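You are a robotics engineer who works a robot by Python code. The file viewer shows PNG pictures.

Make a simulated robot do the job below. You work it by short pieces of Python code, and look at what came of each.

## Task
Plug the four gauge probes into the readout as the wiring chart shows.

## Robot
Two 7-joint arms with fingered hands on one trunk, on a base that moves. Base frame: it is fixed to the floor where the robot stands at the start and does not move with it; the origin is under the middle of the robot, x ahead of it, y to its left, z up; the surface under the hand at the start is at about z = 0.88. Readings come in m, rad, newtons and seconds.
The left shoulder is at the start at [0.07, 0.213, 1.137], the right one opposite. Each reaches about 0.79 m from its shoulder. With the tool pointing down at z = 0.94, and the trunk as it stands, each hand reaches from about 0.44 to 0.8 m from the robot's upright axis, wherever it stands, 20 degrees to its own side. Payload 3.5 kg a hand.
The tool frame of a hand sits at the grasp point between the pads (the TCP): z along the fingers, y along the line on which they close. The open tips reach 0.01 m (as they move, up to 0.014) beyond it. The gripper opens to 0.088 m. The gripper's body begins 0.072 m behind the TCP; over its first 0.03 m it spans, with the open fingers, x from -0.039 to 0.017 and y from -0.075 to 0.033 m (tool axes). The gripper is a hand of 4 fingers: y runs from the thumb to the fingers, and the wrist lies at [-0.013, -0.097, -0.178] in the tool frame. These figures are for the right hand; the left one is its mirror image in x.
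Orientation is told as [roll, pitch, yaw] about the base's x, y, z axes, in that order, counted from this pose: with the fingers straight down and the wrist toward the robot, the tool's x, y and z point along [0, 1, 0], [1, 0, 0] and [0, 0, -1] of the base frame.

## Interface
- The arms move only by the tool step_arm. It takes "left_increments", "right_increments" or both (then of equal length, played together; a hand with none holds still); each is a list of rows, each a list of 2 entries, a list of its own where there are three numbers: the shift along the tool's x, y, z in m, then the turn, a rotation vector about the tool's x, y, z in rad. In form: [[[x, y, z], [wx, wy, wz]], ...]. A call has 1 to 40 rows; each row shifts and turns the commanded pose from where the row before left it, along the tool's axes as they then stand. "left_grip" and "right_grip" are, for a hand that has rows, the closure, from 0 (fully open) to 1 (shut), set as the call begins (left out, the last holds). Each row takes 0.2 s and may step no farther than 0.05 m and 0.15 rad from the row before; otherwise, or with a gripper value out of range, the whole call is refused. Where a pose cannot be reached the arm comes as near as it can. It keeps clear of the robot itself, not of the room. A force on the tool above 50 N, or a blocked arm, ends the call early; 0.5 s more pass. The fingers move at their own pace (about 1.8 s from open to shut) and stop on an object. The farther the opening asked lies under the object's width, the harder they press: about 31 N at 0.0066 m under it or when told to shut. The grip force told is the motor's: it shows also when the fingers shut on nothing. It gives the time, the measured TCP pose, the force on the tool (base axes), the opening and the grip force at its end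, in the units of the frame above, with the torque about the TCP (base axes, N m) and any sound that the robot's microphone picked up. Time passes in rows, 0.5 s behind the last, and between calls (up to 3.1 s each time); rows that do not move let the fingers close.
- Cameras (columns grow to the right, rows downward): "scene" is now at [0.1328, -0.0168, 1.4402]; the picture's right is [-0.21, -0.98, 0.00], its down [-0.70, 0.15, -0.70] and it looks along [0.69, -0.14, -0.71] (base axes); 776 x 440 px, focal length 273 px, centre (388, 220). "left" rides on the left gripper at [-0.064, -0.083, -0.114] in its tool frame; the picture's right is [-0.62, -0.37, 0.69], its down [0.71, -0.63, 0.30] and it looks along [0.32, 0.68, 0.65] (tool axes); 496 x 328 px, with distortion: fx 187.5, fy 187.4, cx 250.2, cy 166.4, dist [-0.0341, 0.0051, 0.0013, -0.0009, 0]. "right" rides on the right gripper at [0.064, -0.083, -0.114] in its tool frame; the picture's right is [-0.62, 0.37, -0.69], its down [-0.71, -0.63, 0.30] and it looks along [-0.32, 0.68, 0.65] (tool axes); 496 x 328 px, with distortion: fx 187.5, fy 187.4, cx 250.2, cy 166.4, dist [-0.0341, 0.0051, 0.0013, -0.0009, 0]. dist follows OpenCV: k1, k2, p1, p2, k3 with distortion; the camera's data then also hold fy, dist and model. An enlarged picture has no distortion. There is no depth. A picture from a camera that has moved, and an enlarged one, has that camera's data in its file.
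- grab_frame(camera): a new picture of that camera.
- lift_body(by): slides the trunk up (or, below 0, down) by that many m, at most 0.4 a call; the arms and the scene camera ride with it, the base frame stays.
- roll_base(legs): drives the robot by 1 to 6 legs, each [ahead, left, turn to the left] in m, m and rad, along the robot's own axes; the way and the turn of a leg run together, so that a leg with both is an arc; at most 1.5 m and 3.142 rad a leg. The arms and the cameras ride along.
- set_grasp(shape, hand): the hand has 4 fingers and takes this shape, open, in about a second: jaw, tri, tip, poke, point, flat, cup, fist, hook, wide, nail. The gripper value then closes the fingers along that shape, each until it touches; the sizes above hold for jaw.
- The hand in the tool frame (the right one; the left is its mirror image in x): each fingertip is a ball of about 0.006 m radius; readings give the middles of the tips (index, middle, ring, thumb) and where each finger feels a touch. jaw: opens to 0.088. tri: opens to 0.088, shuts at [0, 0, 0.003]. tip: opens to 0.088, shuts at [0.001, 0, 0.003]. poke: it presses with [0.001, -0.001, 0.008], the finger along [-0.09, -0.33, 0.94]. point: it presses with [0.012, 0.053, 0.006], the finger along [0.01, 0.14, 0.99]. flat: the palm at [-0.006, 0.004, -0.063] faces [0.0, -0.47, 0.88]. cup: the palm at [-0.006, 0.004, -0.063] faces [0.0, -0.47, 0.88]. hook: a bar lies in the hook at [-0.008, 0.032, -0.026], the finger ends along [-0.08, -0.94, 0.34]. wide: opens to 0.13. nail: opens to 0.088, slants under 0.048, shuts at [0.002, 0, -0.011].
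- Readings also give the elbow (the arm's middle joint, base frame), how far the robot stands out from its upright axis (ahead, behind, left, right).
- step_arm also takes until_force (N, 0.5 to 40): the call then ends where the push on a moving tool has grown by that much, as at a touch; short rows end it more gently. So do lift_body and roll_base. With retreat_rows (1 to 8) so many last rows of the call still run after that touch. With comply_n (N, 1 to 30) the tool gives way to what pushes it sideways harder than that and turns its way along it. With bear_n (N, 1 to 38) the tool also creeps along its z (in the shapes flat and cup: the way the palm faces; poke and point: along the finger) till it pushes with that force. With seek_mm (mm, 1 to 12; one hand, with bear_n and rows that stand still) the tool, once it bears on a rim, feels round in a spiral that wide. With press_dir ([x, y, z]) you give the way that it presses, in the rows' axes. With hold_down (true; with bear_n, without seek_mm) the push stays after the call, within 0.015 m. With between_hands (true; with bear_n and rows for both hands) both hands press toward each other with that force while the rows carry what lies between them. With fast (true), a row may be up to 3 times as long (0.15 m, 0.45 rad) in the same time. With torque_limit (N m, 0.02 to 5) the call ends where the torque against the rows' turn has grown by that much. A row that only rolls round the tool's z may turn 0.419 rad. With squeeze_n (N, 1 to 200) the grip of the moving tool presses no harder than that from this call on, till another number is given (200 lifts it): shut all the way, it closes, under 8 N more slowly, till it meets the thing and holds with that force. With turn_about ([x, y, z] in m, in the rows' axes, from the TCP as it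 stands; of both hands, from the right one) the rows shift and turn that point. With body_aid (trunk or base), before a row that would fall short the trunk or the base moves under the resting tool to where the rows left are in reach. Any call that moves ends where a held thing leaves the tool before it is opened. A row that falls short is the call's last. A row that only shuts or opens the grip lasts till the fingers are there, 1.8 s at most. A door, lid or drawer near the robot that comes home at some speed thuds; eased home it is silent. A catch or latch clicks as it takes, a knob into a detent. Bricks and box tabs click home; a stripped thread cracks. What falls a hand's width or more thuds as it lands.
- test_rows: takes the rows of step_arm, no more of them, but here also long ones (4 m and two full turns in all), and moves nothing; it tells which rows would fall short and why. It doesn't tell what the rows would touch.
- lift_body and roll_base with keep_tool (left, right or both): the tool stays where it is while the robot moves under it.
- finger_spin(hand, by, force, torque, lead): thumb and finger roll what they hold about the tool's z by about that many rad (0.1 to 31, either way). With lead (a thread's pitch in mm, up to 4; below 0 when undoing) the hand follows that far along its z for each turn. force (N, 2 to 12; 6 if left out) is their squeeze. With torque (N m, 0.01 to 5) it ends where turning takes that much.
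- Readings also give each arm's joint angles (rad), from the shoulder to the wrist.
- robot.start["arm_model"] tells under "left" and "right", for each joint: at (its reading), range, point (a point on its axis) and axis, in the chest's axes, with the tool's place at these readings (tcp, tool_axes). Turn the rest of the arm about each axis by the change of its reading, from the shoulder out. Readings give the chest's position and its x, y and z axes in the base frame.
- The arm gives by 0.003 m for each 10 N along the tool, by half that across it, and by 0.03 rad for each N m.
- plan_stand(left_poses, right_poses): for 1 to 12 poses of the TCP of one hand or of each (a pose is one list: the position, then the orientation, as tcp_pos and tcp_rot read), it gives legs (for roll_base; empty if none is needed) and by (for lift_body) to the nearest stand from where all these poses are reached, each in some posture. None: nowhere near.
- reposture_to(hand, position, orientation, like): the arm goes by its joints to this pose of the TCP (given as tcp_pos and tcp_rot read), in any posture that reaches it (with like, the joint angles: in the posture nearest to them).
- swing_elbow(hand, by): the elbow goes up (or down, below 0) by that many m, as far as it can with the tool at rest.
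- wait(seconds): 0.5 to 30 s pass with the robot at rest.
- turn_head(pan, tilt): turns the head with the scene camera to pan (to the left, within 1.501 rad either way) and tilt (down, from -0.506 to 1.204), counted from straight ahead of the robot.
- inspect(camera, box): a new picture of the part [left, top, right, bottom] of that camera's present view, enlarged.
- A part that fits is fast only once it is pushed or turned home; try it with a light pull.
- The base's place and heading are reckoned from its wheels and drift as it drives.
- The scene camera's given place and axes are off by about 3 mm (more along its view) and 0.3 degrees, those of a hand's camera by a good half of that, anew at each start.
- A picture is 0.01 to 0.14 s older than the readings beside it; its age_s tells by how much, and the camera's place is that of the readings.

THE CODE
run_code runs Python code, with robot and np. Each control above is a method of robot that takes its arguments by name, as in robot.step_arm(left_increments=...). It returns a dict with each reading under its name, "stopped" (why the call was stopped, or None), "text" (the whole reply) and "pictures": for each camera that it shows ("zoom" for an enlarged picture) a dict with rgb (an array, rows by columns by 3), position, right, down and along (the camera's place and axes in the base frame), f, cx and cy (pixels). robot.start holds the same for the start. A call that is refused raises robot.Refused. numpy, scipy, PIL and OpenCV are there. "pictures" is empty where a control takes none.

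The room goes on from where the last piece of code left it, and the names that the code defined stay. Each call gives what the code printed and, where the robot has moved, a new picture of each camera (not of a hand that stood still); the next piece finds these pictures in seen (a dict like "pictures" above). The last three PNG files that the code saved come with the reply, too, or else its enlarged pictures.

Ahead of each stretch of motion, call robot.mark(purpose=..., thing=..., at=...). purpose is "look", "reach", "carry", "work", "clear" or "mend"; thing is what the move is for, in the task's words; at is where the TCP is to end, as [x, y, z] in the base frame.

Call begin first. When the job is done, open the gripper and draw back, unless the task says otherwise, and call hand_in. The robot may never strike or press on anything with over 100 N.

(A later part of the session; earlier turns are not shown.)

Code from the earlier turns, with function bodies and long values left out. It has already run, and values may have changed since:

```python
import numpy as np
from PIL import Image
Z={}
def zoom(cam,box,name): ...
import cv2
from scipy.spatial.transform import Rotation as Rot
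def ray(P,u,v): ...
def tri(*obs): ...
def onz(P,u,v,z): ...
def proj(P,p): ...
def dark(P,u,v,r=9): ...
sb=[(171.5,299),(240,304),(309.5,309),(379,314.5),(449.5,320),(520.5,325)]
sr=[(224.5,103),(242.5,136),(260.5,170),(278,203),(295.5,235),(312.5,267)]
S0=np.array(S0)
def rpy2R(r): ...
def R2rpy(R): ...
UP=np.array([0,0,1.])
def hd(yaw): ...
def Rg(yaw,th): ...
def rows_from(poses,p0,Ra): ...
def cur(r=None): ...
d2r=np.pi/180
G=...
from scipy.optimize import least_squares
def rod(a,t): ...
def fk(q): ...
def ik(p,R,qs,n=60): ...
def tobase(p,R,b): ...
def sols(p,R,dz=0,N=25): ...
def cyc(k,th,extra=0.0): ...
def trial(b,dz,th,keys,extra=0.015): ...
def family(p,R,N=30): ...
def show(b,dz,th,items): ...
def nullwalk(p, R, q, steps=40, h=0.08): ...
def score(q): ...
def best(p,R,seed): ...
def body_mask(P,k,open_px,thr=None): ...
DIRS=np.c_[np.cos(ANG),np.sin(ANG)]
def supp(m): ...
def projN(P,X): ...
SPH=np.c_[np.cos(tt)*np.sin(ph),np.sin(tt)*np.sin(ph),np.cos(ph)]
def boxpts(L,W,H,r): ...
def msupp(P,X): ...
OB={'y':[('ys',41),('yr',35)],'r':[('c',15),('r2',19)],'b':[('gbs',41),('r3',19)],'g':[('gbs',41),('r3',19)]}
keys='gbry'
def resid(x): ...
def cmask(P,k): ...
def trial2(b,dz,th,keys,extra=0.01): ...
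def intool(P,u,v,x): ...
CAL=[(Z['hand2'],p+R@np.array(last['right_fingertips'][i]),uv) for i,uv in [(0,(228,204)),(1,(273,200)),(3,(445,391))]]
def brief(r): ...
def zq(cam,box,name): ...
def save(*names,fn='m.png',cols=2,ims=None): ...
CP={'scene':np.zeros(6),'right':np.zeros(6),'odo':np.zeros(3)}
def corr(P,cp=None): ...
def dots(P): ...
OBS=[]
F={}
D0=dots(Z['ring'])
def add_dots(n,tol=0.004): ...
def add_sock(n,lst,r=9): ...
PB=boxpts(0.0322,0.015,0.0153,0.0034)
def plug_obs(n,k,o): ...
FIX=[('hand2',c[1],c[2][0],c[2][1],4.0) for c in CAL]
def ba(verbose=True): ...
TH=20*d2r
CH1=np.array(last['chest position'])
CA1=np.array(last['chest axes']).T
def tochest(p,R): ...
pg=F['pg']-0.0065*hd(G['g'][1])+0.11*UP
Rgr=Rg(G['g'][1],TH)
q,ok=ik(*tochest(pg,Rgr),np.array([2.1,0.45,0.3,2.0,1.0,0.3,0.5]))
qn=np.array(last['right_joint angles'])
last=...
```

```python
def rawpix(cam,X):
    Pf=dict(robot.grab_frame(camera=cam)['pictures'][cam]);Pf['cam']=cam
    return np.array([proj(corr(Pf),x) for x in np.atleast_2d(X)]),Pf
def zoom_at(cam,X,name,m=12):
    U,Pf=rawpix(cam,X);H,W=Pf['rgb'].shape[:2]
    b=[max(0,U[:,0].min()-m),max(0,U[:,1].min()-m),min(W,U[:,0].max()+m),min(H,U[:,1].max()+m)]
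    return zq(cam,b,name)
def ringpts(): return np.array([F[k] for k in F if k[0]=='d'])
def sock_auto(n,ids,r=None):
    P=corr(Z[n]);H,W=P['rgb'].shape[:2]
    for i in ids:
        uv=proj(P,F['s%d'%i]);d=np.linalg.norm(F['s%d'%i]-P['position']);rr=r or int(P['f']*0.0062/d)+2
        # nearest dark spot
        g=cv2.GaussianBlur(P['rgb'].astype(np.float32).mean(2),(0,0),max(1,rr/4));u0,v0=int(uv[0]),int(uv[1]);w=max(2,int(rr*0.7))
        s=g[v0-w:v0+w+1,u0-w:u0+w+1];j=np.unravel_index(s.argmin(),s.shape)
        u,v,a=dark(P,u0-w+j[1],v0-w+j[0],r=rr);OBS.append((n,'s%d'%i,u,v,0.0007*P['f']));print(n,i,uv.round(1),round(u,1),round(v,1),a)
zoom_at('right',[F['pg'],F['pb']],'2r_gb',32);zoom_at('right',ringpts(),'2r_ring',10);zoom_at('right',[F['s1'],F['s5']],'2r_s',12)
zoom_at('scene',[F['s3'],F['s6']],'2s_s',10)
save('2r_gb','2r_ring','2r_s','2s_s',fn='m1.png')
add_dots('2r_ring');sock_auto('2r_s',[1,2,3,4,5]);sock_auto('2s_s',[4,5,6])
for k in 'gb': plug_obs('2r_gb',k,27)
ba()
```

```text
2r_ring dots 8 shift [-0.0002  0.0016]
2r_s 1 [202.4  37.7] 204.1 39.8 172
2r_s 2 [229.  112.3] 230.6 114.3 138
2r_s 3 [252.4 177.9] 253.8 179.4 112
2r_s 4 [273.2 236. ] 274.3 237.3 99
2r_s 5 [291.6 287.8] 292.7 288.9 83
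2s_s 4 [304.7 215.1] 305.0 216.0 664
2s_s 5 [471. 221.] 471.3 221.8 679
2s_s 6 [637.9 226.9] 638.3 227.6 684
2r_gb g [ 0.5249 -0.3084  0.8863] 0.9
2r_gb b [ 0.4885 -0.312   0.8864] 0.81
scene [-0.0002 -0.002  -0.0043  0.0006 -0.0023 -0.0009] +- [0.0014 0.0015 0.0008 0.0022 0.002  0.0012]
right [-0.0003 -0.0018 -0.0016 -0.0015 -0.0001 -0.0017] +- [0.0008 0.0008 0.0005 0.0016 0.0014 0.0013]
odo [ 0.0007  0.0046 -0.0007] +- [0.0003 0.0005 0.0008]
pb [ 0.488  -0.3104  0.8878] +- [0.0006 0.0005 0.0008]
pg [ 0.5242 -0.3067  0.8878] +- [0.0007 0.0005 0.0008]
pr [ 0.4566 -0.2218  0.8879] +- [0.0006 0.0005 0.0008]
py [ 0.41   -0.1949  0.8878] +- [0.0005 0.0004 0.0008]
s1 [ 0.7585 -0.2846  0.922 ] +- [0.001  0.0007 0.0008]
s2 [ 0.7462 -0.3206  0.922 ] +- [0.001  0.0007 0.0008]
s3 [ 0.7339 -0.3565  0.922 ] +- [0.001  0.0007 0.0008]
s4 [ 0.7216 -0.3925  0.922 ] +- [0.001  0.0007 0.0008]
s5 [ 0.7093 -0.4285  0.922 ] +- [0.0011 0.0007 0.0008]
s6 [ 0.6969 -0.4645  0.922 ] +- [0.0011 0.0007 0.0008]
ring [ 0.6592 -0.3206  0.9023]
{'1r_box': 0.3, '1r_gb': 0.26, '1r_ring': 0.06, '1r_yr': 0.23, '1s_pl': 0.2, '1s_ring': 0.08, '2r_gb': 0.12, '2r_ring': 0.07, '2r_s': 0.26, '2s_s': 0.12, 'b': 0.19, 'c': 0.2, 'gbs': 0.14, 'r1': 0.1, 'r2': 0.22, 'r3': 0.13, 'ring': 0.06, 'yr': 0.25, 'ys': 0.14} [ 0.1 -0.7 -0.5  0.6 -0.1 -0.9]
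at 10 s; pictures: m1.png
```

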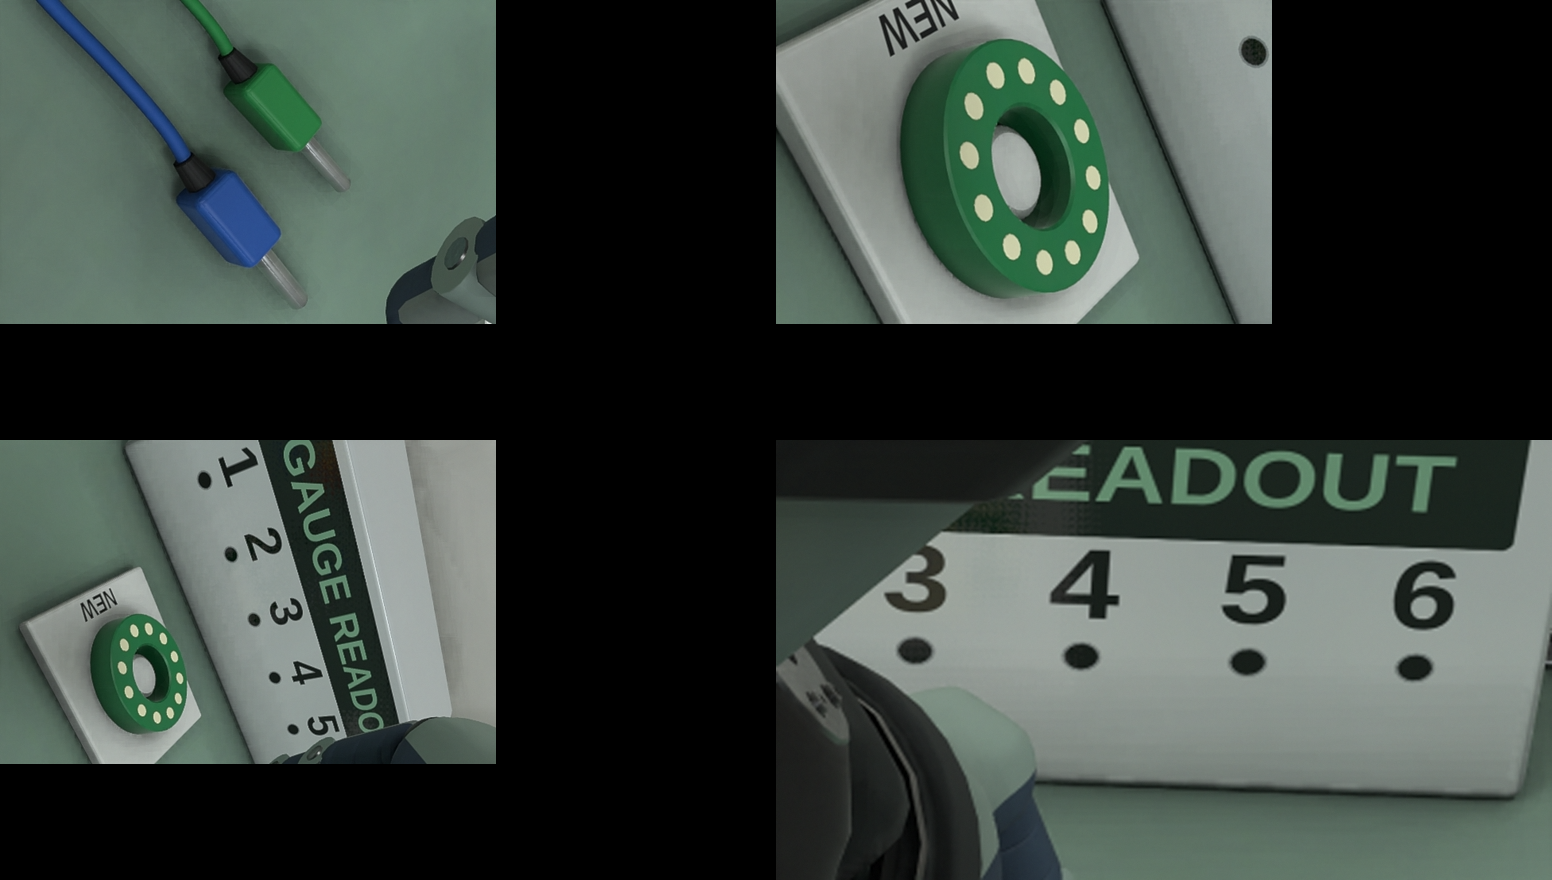

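```python
from scipy.spatial.transform import Slerp
from scipy.interpolate import CubicSpline
cmd=(pg.copy(),Rgr.copy())
def line(p0,Ra,p1,Rb,n,ease=True):
    s=np.arange(1,n+1)/n
    if ease: s=0.5*s+0.5*(3*s**2-2*s**3)
    rv=Rot.from_matrix(Ra.T@Rb).as_rotvec()
    return [(p0+(p1-p0)*t,Ra@Rot.from_rotvec(rv*t).as_matrix()) for t in s]
def go(poses,base=None,**kw):
    global last,cmd
    rows=rows_from(poses,*(base or cmd))
    last=robot.step_arm(right_increments=rows,**kw)
    p,R=cur()
    print('target',poses[-1][0],'err mm',((p-poses[-1][0])*1000).round(1),'rot err deg',(Rot.from_matrix(R@poses[-1][1].T).as_rotvec()/d2r).round(2))
    cmd=poses[-1] if not last['stopped'] else (p,R)
    brief(last);return last
def test(poses,base=None):
    print(robot.test_rows(right_increments=rows_from(poses,*(base or cmd)))['text'].split('\n')[0])
def grasp_pose(k,back=0.0063):
    # middle of the index tip's ball about 0.007 over the table
    c=F['p'+k];return np.r_[(c-back*hd(G[k][1]))[:2],0.8803+0.0145],Rg(G[k][1],TH)
p1,R1=grasp_pose('g')
robot.mark(purpose='reach',thing='probe D plug (green)',at=list(map(float,p1)))
go(line(*cmd,p1+0.025*UP,R1,7),right_grip=0.62)
print(last['text'])
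```

```text
target [ 0.5262 -0.3008  0.9198] err mm [-0.1 -0.5 -0.6] rot err deg [ 0.08 -0.15 -0.28]
stopped: None
  t 11.8
  right_tcp_pos [0.5261, -0.3013, 0.9192]
  right_tcp_rot [-0.347, -0.002, -0.325]
  right_force [-0.5, 0.1, 0.3]
  right_moment [-0.02, -0.01, 0.01]
  right_grip_width 0.0303
  right_grip_force 0.1
  right_fingertips [[0.007, 0.0207, 0.0034], [-0.0069, 0.0222, 0.0028], [-0.0207, -0.0059, -0.0458], [-0.0002, -0.0213, 0.0019]]
  right_joint angles [2.185, 0.414, 0.283, 2.047, 1.086, 0.253, 0.499]
  right_elbow [0.4007, -0.2987, 1.3406]
  chest position [-0.0243, -0.1619, 1.207]
  robot x, y, heading [-0.0278, -0.1596, 0.499]
  * right joints allow a turn about the tool's z of [3.142, -4.538]
t: 11.8
left_tcp_pos: [0.3223, 0.1947, 1.2633]
left_tcp_rot: [-0.001, 0.002, 0.499]
left_force: [-0.3, 0.2, 0.4]
left_moment: [0.02, 0.01, -0.03]
left_grip_width: 0.0877
left_grip_force: 0.1
left_shape: jaw
left_fingertips: [[-0.0046, 0.0493, 0.002], [0.0089, 0.0502, 0.0034], [0.0227, 0.0496, -0.0004], [0.0, -0.0503, 0.0013]]
left_joint angles: [2.8, 0.466, 0.976, 1.801, 1.154, -0.431, -0.3]
left_elbow: [-0.0266, 0.2096, 1.4585]
right_tcp_pos: [0.5261, -0.3013, 0.9192]
right_tcp_rot: [-0.347, -0.002, -0.325]
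right_force: [-0.5, 0.1, 0.3]
right_moment: [-0.02, -0.01, 0.01]
right_grip_width: 0.0303
right_grip_force: 0.1
right_shape: tri
right_fingertips: [[0.007, 0.0207, 0.0034], [-0.0069, 0.0222, 0.0028], [-0.0207, -0.0059, -0.0458], [-0.0002, -0.0213, 0.0019]]
right_joint angles: [2.185, 0.414, 0.283, 2.047, 1.086, 0.253, 0.499]
right_elbow: [0.4007, -0.2987, 1.3406]
right joints allow a turn about the tool's z of: [3.142, -4.538]
trunk travel left (down, up): [-0.77, 0.07]
robot x, y, heading: [-0.0278, -0.1596, 0.499]
stands out: [0.543, 0.265, 0.396, 0.429]
chest position: [-0.0243, -0.1619, 1.207]
chest axes: [[0.8779, 0.4788, -0.0029], [-0.4788, 0.8779, 0.0004], [0.0028, 0.0011, 1.0]]
head pan, tilt: [-0.778, 0.85]
at 12 s; pictures: scene, right
```

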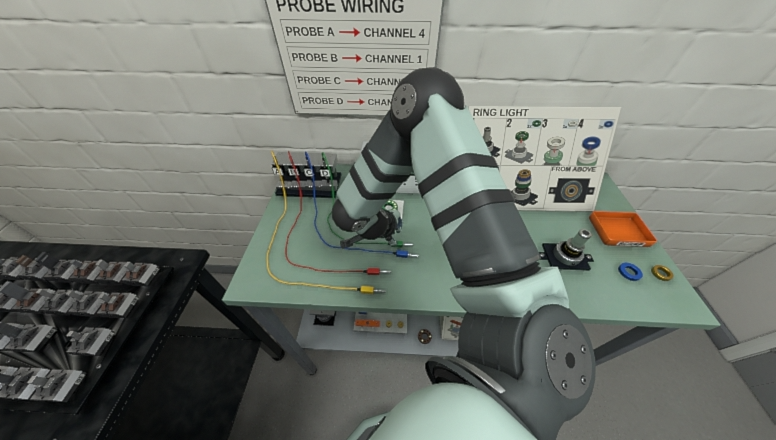

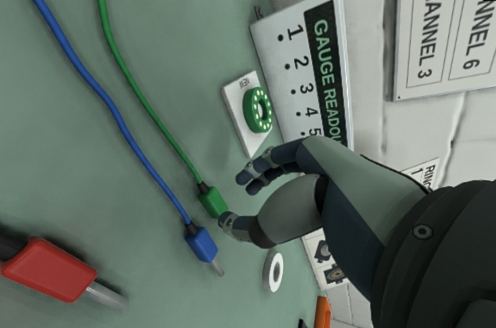

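```python
zoom_at('right',[F['pg'],F['pb']],'3r_gb',45);zoom_at('right',ringpts(),'3r_ring',10);zoom_at('right',[F['s1'],F['s4']],'3r_s',12)
def draw_plug(P,im,c,Rp,col=(255,0,255),pin=True):
    X=PB@Rp.T+c;h=cv2.convexHull((projN(P,X)*16).astype(np.int32));cv2.polylines(im,[h],True,col,1,cv2.LINE_AA,4)
    if pin:
        X=np.r_[SPH*0.0032+[0.043,0,0],SPH*0.0032*[0,1,1]+[0.0161,0,0]]@Rp.T+c;h=cv2.convexHull((projN(P,X)*16).astype(np.int32));cv2.polylines(im,[h],True,col,1,cv2.LINE_AA,4)
def draw_tips(P,im):
    p,R=P['tool']
    for t_ in P['tips'][[0,1,3]]:
        X=SPH*0.006+p+R@t_;h=cv2.convexHull((projN(P,X)*16).astype(np.int32));cv2.polylines(im,[h],True,(255,255,0),1,cv2.LINE_AA,4)
P=corr(Z['3r_gb']);im=P['rgb'].copy()
for k in 'gb': draw_plug(P,im,F['p'+k],rod(UP,G[k][1]))
draw_tips(P,im)
save(ims=[cv2.resize(im,None,fx=2,fy=2,interpolation=cv2.INTER_CUBIC)],fn='m1.png');save('3r_ring','3r_s',fn='m2.png')
add_dots('3r_ring');sock_auto('3r_s',[1,2,3,4]);plug_obs('3r_gb','b',31);ba()
```

```text
3r_ring no dots 0
3r_s 1 [217.5  40.2] 220.0 36.9 290
3r_s 2 [239.  134.5] 241.2 131.7 232
3r_s 3 [257.6 216. ] 259.6 213.5 192
3r_s 4 [273.8 287.1] 275.6 284.9 155
3r_gb b [ 0.4886 -0.3105  0.8878] 1.5
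scene [-0.001  -0.0036 -0.0049 -0.0035 -0.0012 -0.0003] +- [0.0014 0.0015 0.0008 0.0021 0.0021 0.0012]
right [-0.0009  0.0009 -0.0015  0.0006 -0.0026  0.0029] +- [0.0008 0.0007 0.0005 0.0016 0.0012 0.0012]
odo [ 0.0004  0.0042 -0.    ] +- [0.0003 0.0005 0.0008]
pb [ 0.4862 -0.3098  0.8879] +- [0.0006 0.0005 0.0008]
pg [ 0.5221 -0.3062  0.8879] +- [0.0006 0.0005 0.0008]
pr [ 0.4548 -0.2215  0.888 ] +- [0.0005 0.0005 0.0008]
py [ 0.4084 -0.1947  0.8879] +- [0.0005 0.0004 0.0008]
s1 [ 0.7547 -0.2841  0.923 ] +- [0.0008 0.0007 0.0008]
s2 [ 0.7423 -0.3198  0.923 ] +- [0.0008 0.0007 0.0008]
s3 [ 0.7299 -0.3554  0.923 ] +- [0.0008 0.0007 0.0008]
s4 [ 0.7175 -0.3911  0.9229] +- [0.0009 0.0007 0.0008]
s5 [ 0.7052 -0.4268  0.9229] +- [0.0009 0.0006 0.0008]
s6 [ 0.6928 -0.4625  0.9229] +- [0.0009 0.0007 0.0008]
ring [ 0.6562 -0.32    0.9028]
{'1r_box': 0.44, '1r_gb': 0.41, '1r_ring': 0.15, '1r_yr': 0.23, '1s_pl': 0.24, '1s_ring': 0.15, '2r_gb': 0.39, '2r_ring': 0.29, '2r_s': 1.54, '2s_s': 0.66, '3r_gb': 1.66, '3r_s': 1.57, 'b': 0.57, 'c': 0.11, 'gbs': 0.44, 'r1': 0.35, 'r2': 0.21, 'r3': 0.45, 'ring': 0.24, 'yr': 0.34, 'ys': 0.18} [ 0.1 -1.1 -0.6  0.2 -0.3 -1.1]
at 12 s; pictures: m1.png, m2.png
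```

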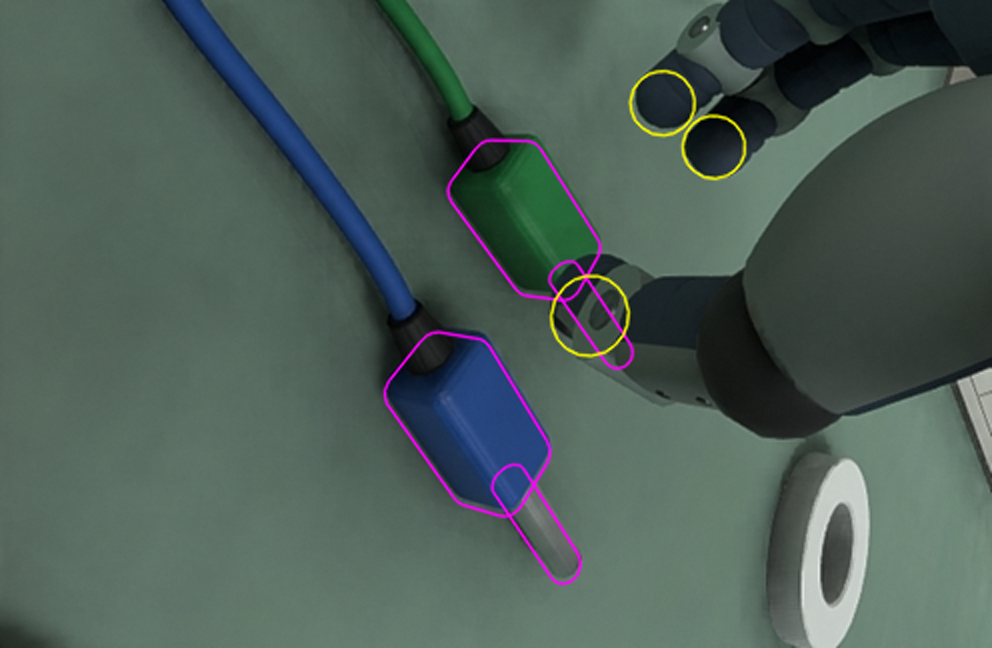

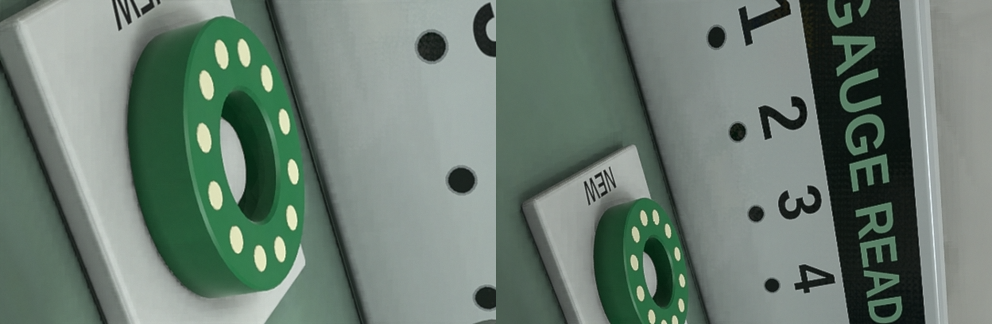

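```python
p1=np.array([0.5264,-0.3006,0.8924])
go(line(*cmd,p1,R1,5),until_force=3)
go([cmd],right_grip=1.0)
print([ (k,last[k]) for k in last if 'touch' in k])
zoom_at('right',[cur()[0]],'4r',55)
save(ims=[cv2.resize(Z['4r']['rgb'],None,fx=2,fy=2,interpolation=cv2.INTER_CUBIC)],fn='m1.png')
```

```text
target [ 0.5264 -0.3006  0.8924] err mm [-0.3  0.5 10.5] rot err deg [ 0.11 -0.04 -0.28]
stopped: stopped in row 5 (right hand): the force on the tool changed by as much as was asked; the commanded pose now lies on the row's line, as far along as the tool got
  t 13.3
  right_tcp_pos [0.5261, -0.3001, 0.9029]
  right_tcp_rot [-0.347, 0.0, -0.325]
  right_force [0.6, -0.3, -0.4]
  right_moment [0.01, -0.02, -0.03]
  right_grip_width 0.0326
  right_grip_force 0.1
  right_fingertips [[0.007, 0.0227, 0.0039], [-0.0071, 0.0239, 0.0036], [-0.0207, -0.0059, -0.0458], [0.0001, -0.0233, 0.0031]]
  right_joint angles [2.129, 0.403, 0.281, 2.016, 1.068, 0.276, 0.511]
  right_elbow [0.406, -0.2928, 1.3296]
  chest position [-0.0243, -0.162, 1.2069]
  robot x, y, heading [-0.0278, -0.1596, 0.499]
  * right_touch [None, None, None, [-0.0037, -0.0254, 0.0105]]
  * right joints allow a turn about the tool's z of [3.142, -4.538]
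  * stopped in row 5 (right hand) the force on the tool changed by as much as was asked; the commanded pose now lies on the row's line, as far along as the tool got
target [ 0.5261 -0.3001  0.9029] err mm [-0.2 -0.1  0.3] rot err deg [-0.04 -0.11 -0.  ]
stopped: None
  t 14.8
  right_tcp_pos [0.5259, -0.3002, 0.9032]
  right_tcp_rot [-0.347, -0.002, -0.325]
  right_force [0.6, -0.2, 2.1]
  right_moment [0.01, -0.01, -0.05]
  right_grip_width 0.0046
  right_grip_force 8.1
  right_fingertips [[0.0075, 0.0055, 0.0023], [-0.0065, 0.0044, 0.0025], [-0.0203, -0.0059, -0.0476], [-0.0001, -0.0101, 0.0029]]
  right_joint angles [2.129, 0.403, 0.281, 2.018, 1.068, 0.278, 0.513]
  right_elbow [0.406, -0.2928, 1.3296]
  chest position [-0.0246, -0.1619, 1.207]
  robot x, y, heading [-0.0278, -0.1596, 0.499]
  * left_mean force [0.17, -0.09, -0.14]
  * right_mean force [0.14, -0.12, 0.81]
  * right_touch [[0.0078, 0.0013, 0.0052], [-0.0042, 0.0029, 0.0079], None, [-0.001, -0.0124, 0.0089]]
  * right joints allow a turn about the tool's z of [3.142, -4.538]
[('right_touch', [[0.0078, 0.0013, 0.0052], [-0.0042, 0.0029, 0.0079], None, [-0.001, -0.0124, 0.0089]])]
at 15 s; pictures: scene, right, m1.png
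```

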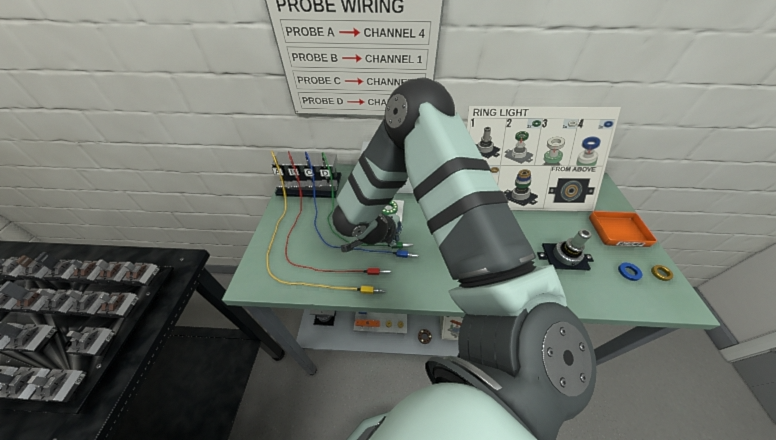

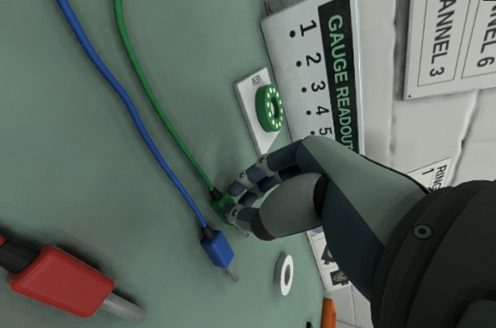

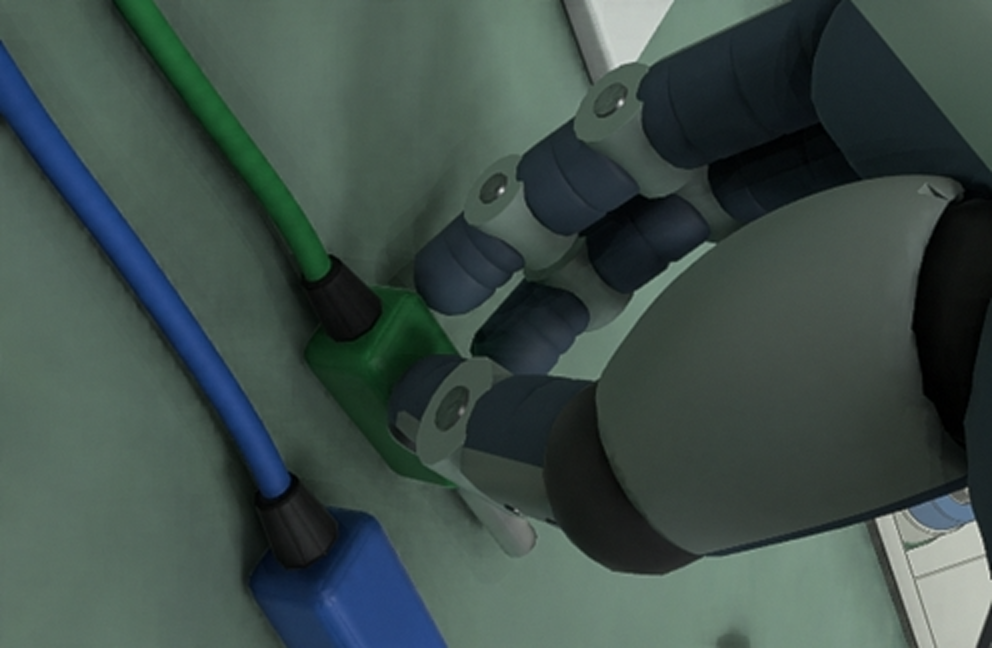

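```python
def contour_pts(m,step=3):
    cs,_=cv2.findContours(m.astype(np.uint8),cv2.RETR_EXTERNAL,cv2.CHAIN_APPROX_NONE)
    c=max(cs,key=len)[:,0].astype(float)
    H,W=m.shape;c=c[(c[:,0]>1)&(c[:,0]<W-2)&(c[:,1]>1)&(c[:,1]<H-2)]
    return c[::step]
A2=np.linspace(0,2*np.pi,180,endpoint=False);D2=np.c_[np.cos(A2),np.sin(A2)]
def sdist(P,X,pts):
    s=(projN(P,X)@D2.T).max(0);return (pts@D2.T-s).max(1)
PIN=np.r_[SPH*[0.0025,0.0032,0.0032]+[0.0436,0,0],np.c_[np.full(40,0.0161),0.0032*np.cos(np.arange(40)*np.pi/20),0.0032*np.sin(np.arange(40)*np.pi/20)]]
def fit_table(k,views,yaw0=None,c0=None):
    c0=F['p'+k] if c0 is None else c0;yaw0=G[k][1] if yaw0 is None else yaw0
    def rs(x):
        X=PB@rod(UP,x[2]).T+np.r_[x[:2],c0[2]];out=[]
        for P,pts,part in views:
            XX=X if part=='body' else PIN@rod(UP,x[2]).T+np.r_[x[:2],c0[2]]
            d=(sdist(P,XX,pts)+0.4)*np.linalg.norm(c0-P['position'])/P['f']*1000
            out.append(np.where(d<0,-0.35*np.sqrt(np.log1p((d/0.35)**2)),d)*(1 if part=='body' else 4))
        return np.concatenate(out)
    f=least_squares(rs,np.r_[c0[:2],yaw0],x_scale=[0.001,0.001,0.02]);return np.r_[f.x[:2],c0[2]],f.x[2]
# go back to the calibration that fitted the fingertips, and let each stop have a little noise of its own
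CP['right']=np.array([-0.0003,-0.0018,-0.0016,-0.0015,-0.0001,-0.0017]);CP['scene']=np.array([-0.0002,-0.002,-0.0043,0.0006,-0.0023,-0.0009])
F['pg']=np.array([0.5242,-0.3067,0.8878]);F['pb']=np.array([0.488,-0.3104,0.8878])
zoom_at('right',[F['pg'],F['pb']],'4r_gb',55)
for n in ['3r_gb','4r_gb']:
    P=corr(Z[n]);im=P['rgb'].copy()
    for k,thr in [('g',0.11),('b',0.08)]:
        m=body_mask(P,k,21,thr);pts=contour_pts(m)
        c,y=fit_table(k,[(P,pts,'body')]);print(n,k,c,y/d2r)
        draw_plug(P,im,c,rod(UP,y))
        for a in pts: im[int(a[1]),int(a[0])]=(255,255,255)
    draw_tips(P,im)
    save(ims=[cv2.resize(im,None,fx=2,fy=2,interpolation=cv2.INTER_CUBIC)],fn=n+'.png')
```

```text
3r_gb g [ 0.5254 -0.3066  0.8878] -108.43346279662953
3r_gb b [ 0.489  -0.3102  0.8878] -114.13012192276861
4r_gb g [ 0.5189 -0.3046  0.8878] -108.95610504935716
4r_gb b [ 0.4885 -0.3094  0.8878] -112.60805770654073
at 15 s; pictures: 3r_gb.png, 4r_gb.png
```

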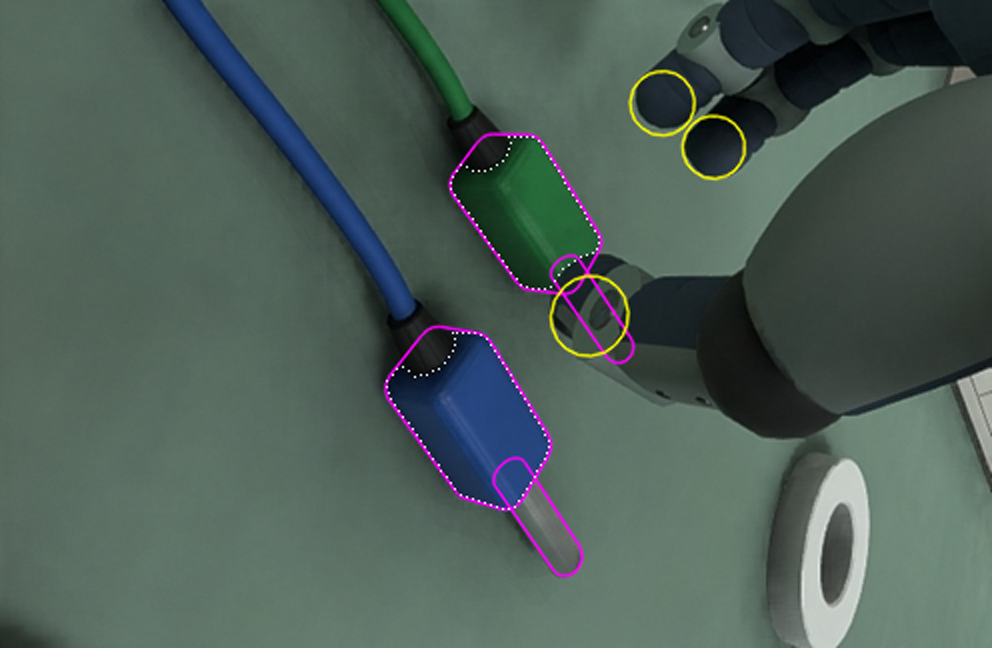

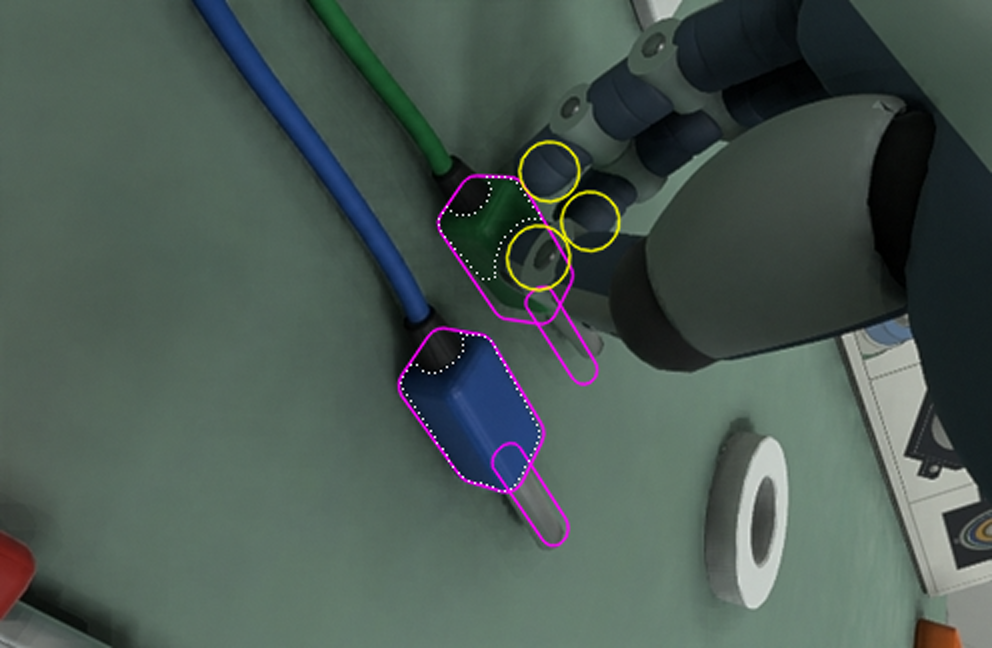

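```python
P=corr(Z['4r']);im=P['rgb'].copy()
m=body_mask(P,'g',15,0.085);pts=contour_pts(m)
tip=np.array([[503,549],[512,556],[522,557],[532,549],[536,537],[490,534],[474,512]])/2-0.25
c,y=fit_table('g',[(P,pts,'body'),(P,tip,'pin')],yaw0=-98*d2r,c0=np.array([0.521,-0.305,0.8878]));print(c,y/d2r)
draw_plug(P,im,c,rod(UP,y))
for a in pts: im[int(a[1]),int(a[0])]=(255,255,255)
save(ims=[cv2.resize(im,None,fx=2,fy=2,interpolation=cv2.INTER_CUBIC)],fn='m1.png')
zoom_at('scene',[F['pg'],F['pb']],'4s',22);P=corr(Z['4s']);im=P['rgb'].copy();draw_plug(P,im,c,rod(UP,y));draw_plug(P,im,np.array([0.4885,-0.3094,0.8878]),rod(UP,-113*d2r));draw_tips(P,im);save(ims=[im],fn='m2.png')
```

```text
[ 0.5311 -0.2814  0.8878] -121.45372808813453
at 15 s; pictures: m1.png, m2.png
```

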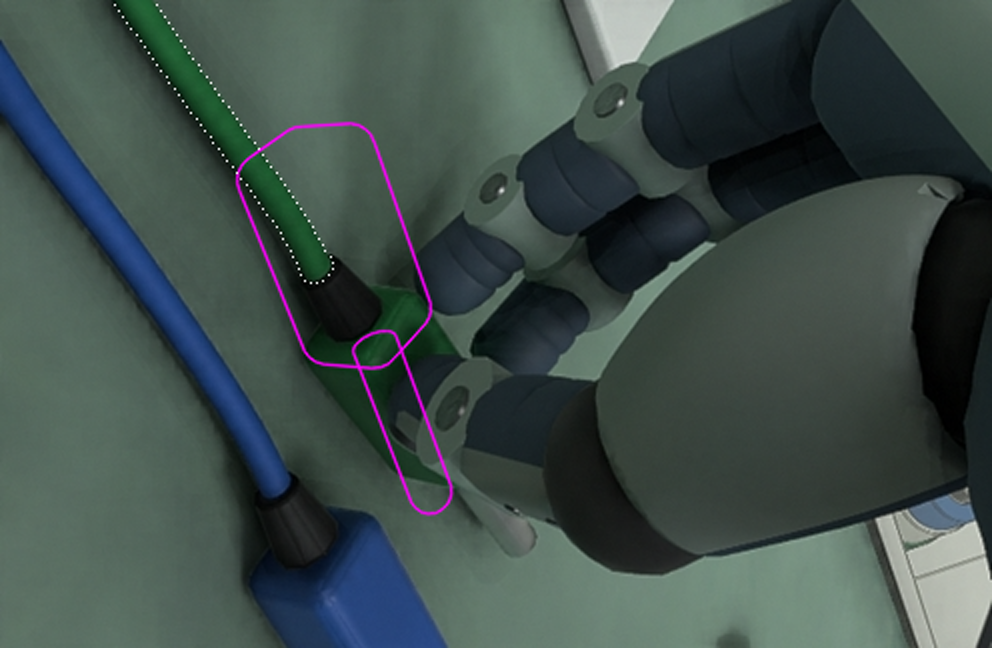

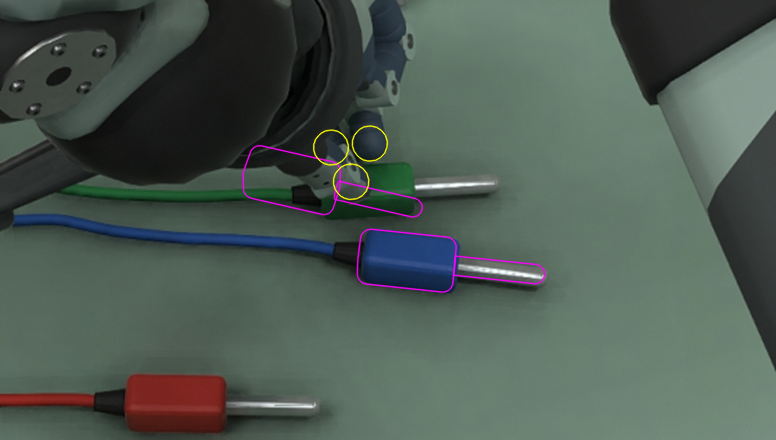

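```python
def region_pts(P,k,c,Rp,thr,grow=0.005,step=3):
    X=boxpts(0.0322+2*grow*0.8,0.015+2*grow,0.0153+2*grow,0.004)@Rp.T+c
    reg=np.zeros(P['rgb'].shape[:2],np.uint8);cv2.fillConvexPoly(reg,cv2.convexHull(projN(P,X).astype(np.int32)),1)
    m=((cmask(P,k)>thr)&(reg>0)).astype(np.uint8)
    m=cv2.morphologyEx(m,cv2.MORPH_OPEN,np.ones((3,3)))
    cs,_=cv2.findContours(m,cv2.RETR_EXTERNAL,cv2.CHAIN_APPROX_NONE)
    pts=np.concatenate([c_[:,0] for c_ in cs if len(c_)>30]).astype(float)[::step]
    H,W=m.shape;pts=pts[(pts[:,0]>1)&(pts[:,0]<W-2)&(pts[:,1]>1)&(pts[:,1]<H-2)]
    return pts
c=np.array([0.521,-0.305,0.8878]);y=-103*d2r
Pa=corr(Z['4r']);Pb=corr(Z['4s'])
V=[(Pa,region_pts(Pa,'g',c,rod(UP,y),0.085),'body'),(Pa,tip,'pin'),(Pb,region_pts(Pb,'g',c,rod(UP,y),0.11),'body'),(Pb,np.array([[499,184.5],[490,175],[490,194],[450,177],[450,196],[420,178],[420,197.]]),'pin')]
for sel in (V[:2],V[2:],V): 
    c1,y1=fit_table('g',sel,yaw0=y,c0=c);print(c1,y1/d2r)
ims=[]
for P,pts,_ in (V[0],V[2]):
    im=P['rgb'].copy();draw_plug(P,im,c1,rod(UP,y1))
    for a in pts: im[int(a[1]),int(a[0])]=(255,255,255)
    ims.append(im)
save(ims=ims,fn='m1.png')
cb,yb=fit_table('b',[(Pb,region_pts(Pb,'b',F['pb'],rod(UP,-113*d2r),0.08),'body')]);print(cb,yb/d2r)
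```

```text
[ 0.521  -0.3017  0.8878] -106.62245733524742
[ 0.5198 -0.305   0.8878] -102.78120365924795
[ 0.5207 -0.3039  0.8878] -104.84417509605751
[ 0.4881 -0.3106  0.8878] -115.3486911311791
at 15 s; pictures: m1.png
```

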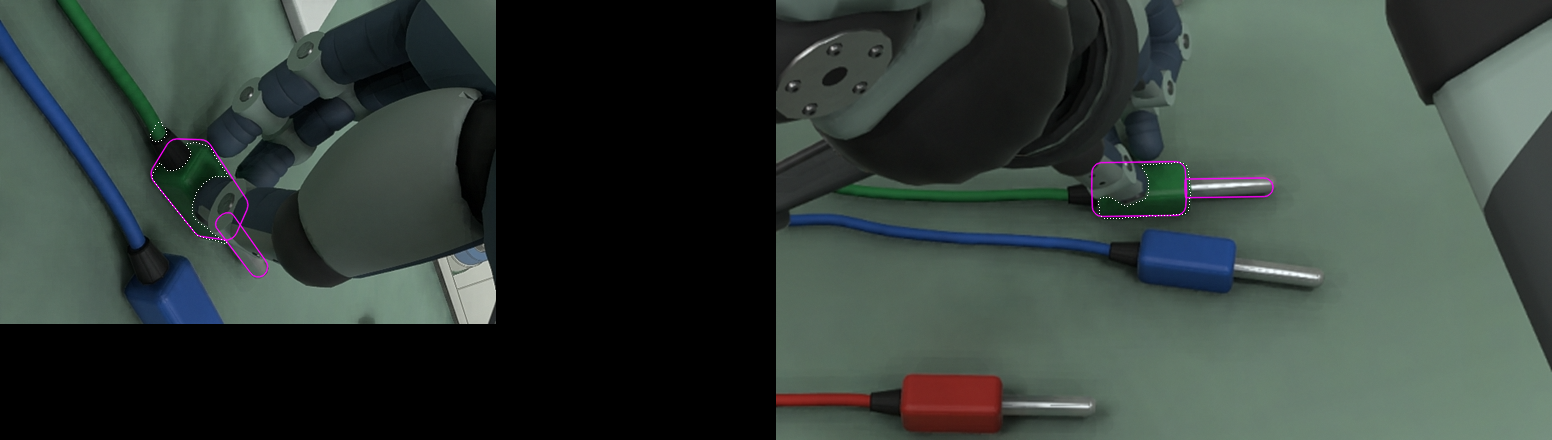

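```python
cg=np.array([0.5200,-0.3052,0.8878]);yg=-103*d2r
u_=hd(yg);v_=hd(yg+np.pi/2)
pA=cg-0.0072*u_+0.002*v_;pA[2]=0.9055;RA=Rg(-107*d2r,TH)
robot.mark(purpose='mend',thing='probe D plug (green)',at=[0.5275,-0.2995,0.8925])
go(line(*cmd,pA,RA,3),right_grip=0.745)
print(last.get('right_touch'))
def look_table(ks,name,est):
    zoom_at('right',[cur()[0]],name+'r',55);zoom_at('scene',[e[0] for e in est],name+'s',22);ims=[];out={}
    for n in (name+'r',name+'s'):
        P=corr(Z[n]);im=P['rgb'].copy()
        for k,(c,y) in zip(ks,est):
            try:
                pts=region_pts(P,k,c,rod(UP,y),{'g':0.1,'b':0.08,'r':0.12,'y':0.15}[k],grow=0.003)
                c1,y1=fit_table(k,[(P,pts,'body')],yaw0=y,c0=c);print(n,k,c1,round(y1/d2r,1));draw_plug(P,im,c1,rod(UP,y1));out[n[-1]+k]=(c1,y1)
            except Exception as e: print(n,k,'no fit',e)
        draw_tips(P,im);ims.append(im)
    save(ims=[cv2.resize(ims[0],None,fx=1.56,fy=1.56,interpolation=cv2.INTER_CUBIC),ims[1]],fn='m1.png',cols=1);return out
look_table('gb','5',[(cg,yg),(cb,yb)]);
```

```text
target [ 0.5236 -0.2986  0.9055] err mm [-0.2  0.5  1.2] rot err deg [0.08 0.04 0.04]
stopped: None
  t 16.0
  right_tcp_pos [0.5234, -0.2981, 0.9067]
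  right_tcp_rot [-0.348, 0.001, -0.296]
  right_force [-0.3, 0.4, 0.3]
  right_moment [0.02, 0.02, 0.02]
  right_grip_width 0.021
  right_grip_force 0.1
  right_fingertips [[0.0073, 0.0174, 0.0035], [-0.0074, 0.0169, 0.0041], [-0.0202, -0.0062, -0.0476], [0.0005, -0.0175, 0.0021]]
  right_joint angles [2.142, 0.403, 0.278, 2.04, 1.063, 0.295, 0.503]
  right_elbow [0.4027, -0.2945, 1.3328]
  chest position [-0.0244, -0.1619, 1.207]
  robot x, y, heading [-0.0278, -0.1596, 0.499]
  * right joints allow a turn about the tool's z of [3.142, -4.538]
None
5r g [ 0.5195 -0.3057  0.8878] -104.2
5r b [ 0.4873 -0.3106  0.8878] -115.6
5s g [ 0.5205 -0.3058  0.8878] -105.8
5s b [ 0.4881 -0.3106  0.8878] -115.4
at 16 s; pictures: scene, right, m1.png
```

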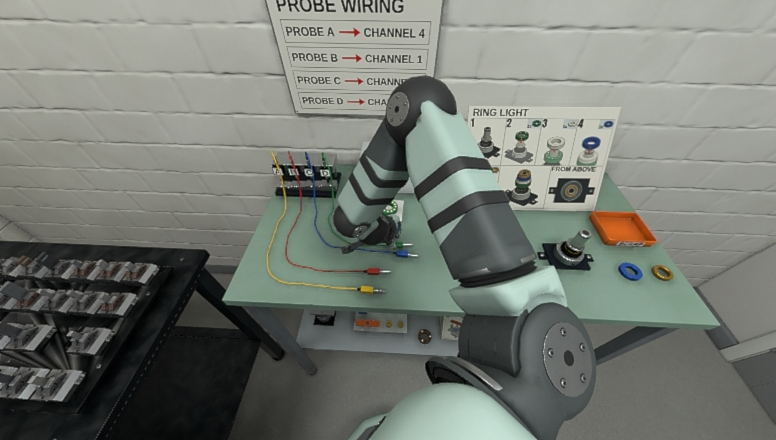

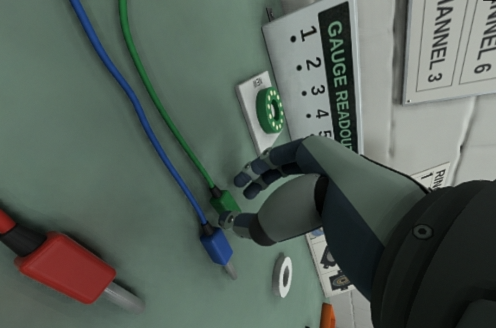

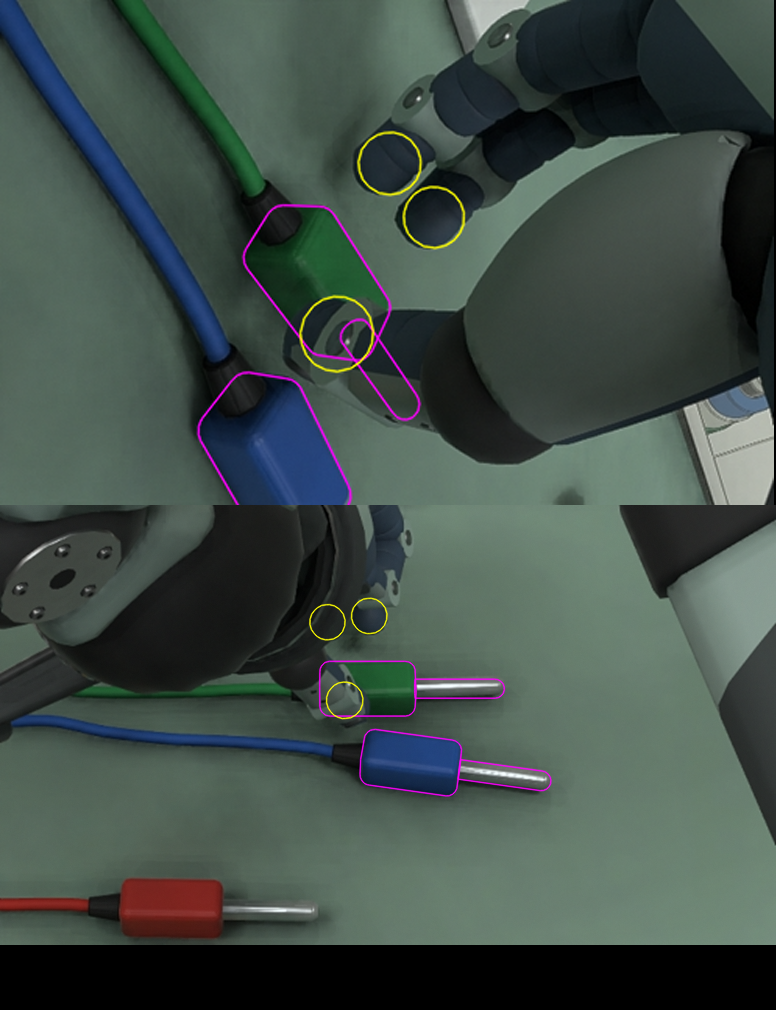

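```python
v_=hd(-17*d2r);u_=hd(-107*d2r)
pB=pA+0.0012*v_+0.0007*u_;pB[2]=0.8995
pC=pA+0.007*v_+0.001*u_;pC[2]=0.8925
go(line(*cmd,pB,RA,2,False)+line(pB,RA,pC,RA,3,False),until_force=4)
print(last.get('right_touch'))
look_table('gb','6',[(np.array([0.523,-0.3067,0.8878]),-108*d2r),(cb,yb)]);
```

```text
target [ 0.53   -0.3016  0.8925] err mm [-0.5 -0.7  0.1] rot err deg [0.08 0.04 0.33]
stopped: None
  t 17.5
  right_tcp_pos [0.5295, -0.3023, 0.8926]
  right_tcp_rot [-0.348, 0.001, -0.291]
  right_force [0.1, -0.9, 2.2]
  right_moment [0.01, -0.02, -0.02]
  right_grip_width 0.0217
  right_grip_force 0.0
  right_fingertips [[0.0077, 0.0162, 0.0041], [-0.0074, 0.0169, 0.0041], [-0.0202, -0.0062, -0.0476], [-0.0006, -0.018, 0.0016]]
  right_joint angles [2.103, 0.408, 0.265, 2.002, 1.037, 0.316, 0.476]
  right_elbow [0.4076, -0.2927, 1.3195]
  chest position [-0.0248, -0.1618, 1.207]
  robot x, y, heading [-0.0278, -0.1596, 0.499]
  * right_touch [[0.0112, 0.0171, 0.0104], None, None, None]
  * right joints allow a turn about the tool's z of [3.316, -4.538]
[[0.0112, 0.0171, 0.0104], None, None, None]
6r g [ 0.523  -0.3056  0.8878] -109.2
6r b [ 0.4873 -0.3096  0.8878] -116.8
6s g [ 0.5231 -0.3069  0.8878] -108.3
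6s b [ 0.4873 -0.3108  0.8878] -115.4
at 18 s; pictures: scene, right, m1.png
```

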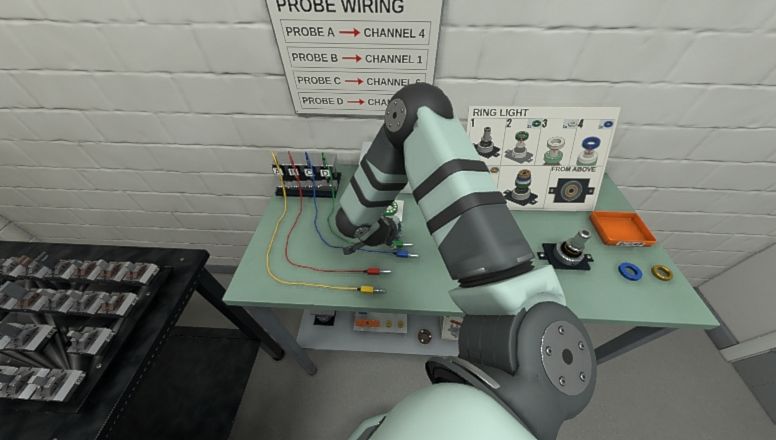

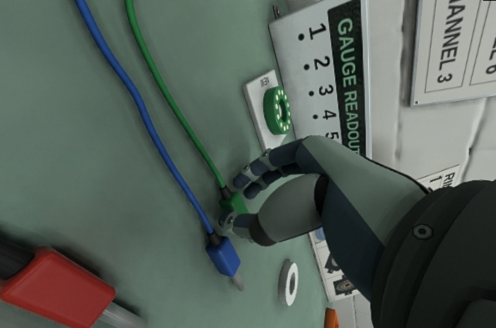

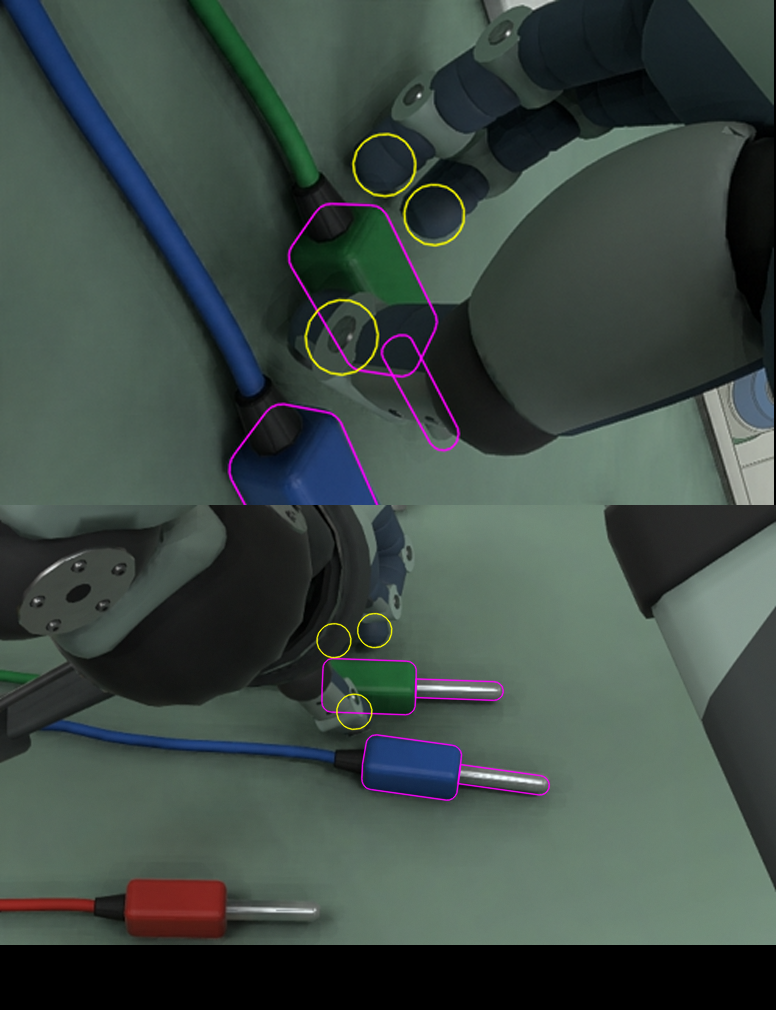

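```python
pD=pC-0.0025*v_+0.0004*UP
robot.mark(purpose='reach',thing='probe D plug (green)',at=list(map(float,pD)))
go(line(*cmd,pD,RA,2,False)+[(pD,RA)]*2,right_grip=1.0)
look_table('g','7',[(np.array([0.5255,-0.307,0.8878]),-107*d2r)]);
```

```text
target [ 0.5276 -0.3009  0.8929] err mm [-1.1  0.5 -0.6] rot err deg [ 0.   -0.    0.56]
stopped: None
  t 18.8
  right_tcp_pos [0.5265, -0.3004, 0.8923]
  right_tcp_rot [-0.349, 0.0, -0.287]
  right_force [0.5, -1.4, 1.8]
  right_moment [0.03, 0.0, -0.02]
  right_grip_width 0.0083
  right_grip_force 21.3
  right_fingertips [[0.0073, 0.0104, 0.0036], [-0.0085, 0.0091, 0.0032], [-0.0201, -0.0062, -0.0497], [-0.0003, -0.0119, 0.0011]]
  right_joint angles [2.103, 0.405, 0.269, 2.011, 1.04, 0.318, 0.487]
  right_elbow [0.4089, -0.292, 1.3243]
  chest position [-0.0246, -0.1619, 1.2069]
  robot x, y, heading [-0.0278, -0.1596, 0.499]
  * left_mean force [0.11, -0.24, 0.25]
  * right_mean force [0.41, -0.09, 2.23]
  * right_touch [[0.0071, 0.0067, 0.0041], [-0.0088, 0.0058, 0.0029], None, [0.0, -0.0074, 0.0019]]
  * right joints allow a turn about the tool's z of [3.316, -4.538]
7r g [ 0.5228 -0.3059  0.8878] -113.1
7s g [ 0.5237 -0.3069  0.8878] -108.3
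at 19 s; pictures: scene, right, m1.png
```

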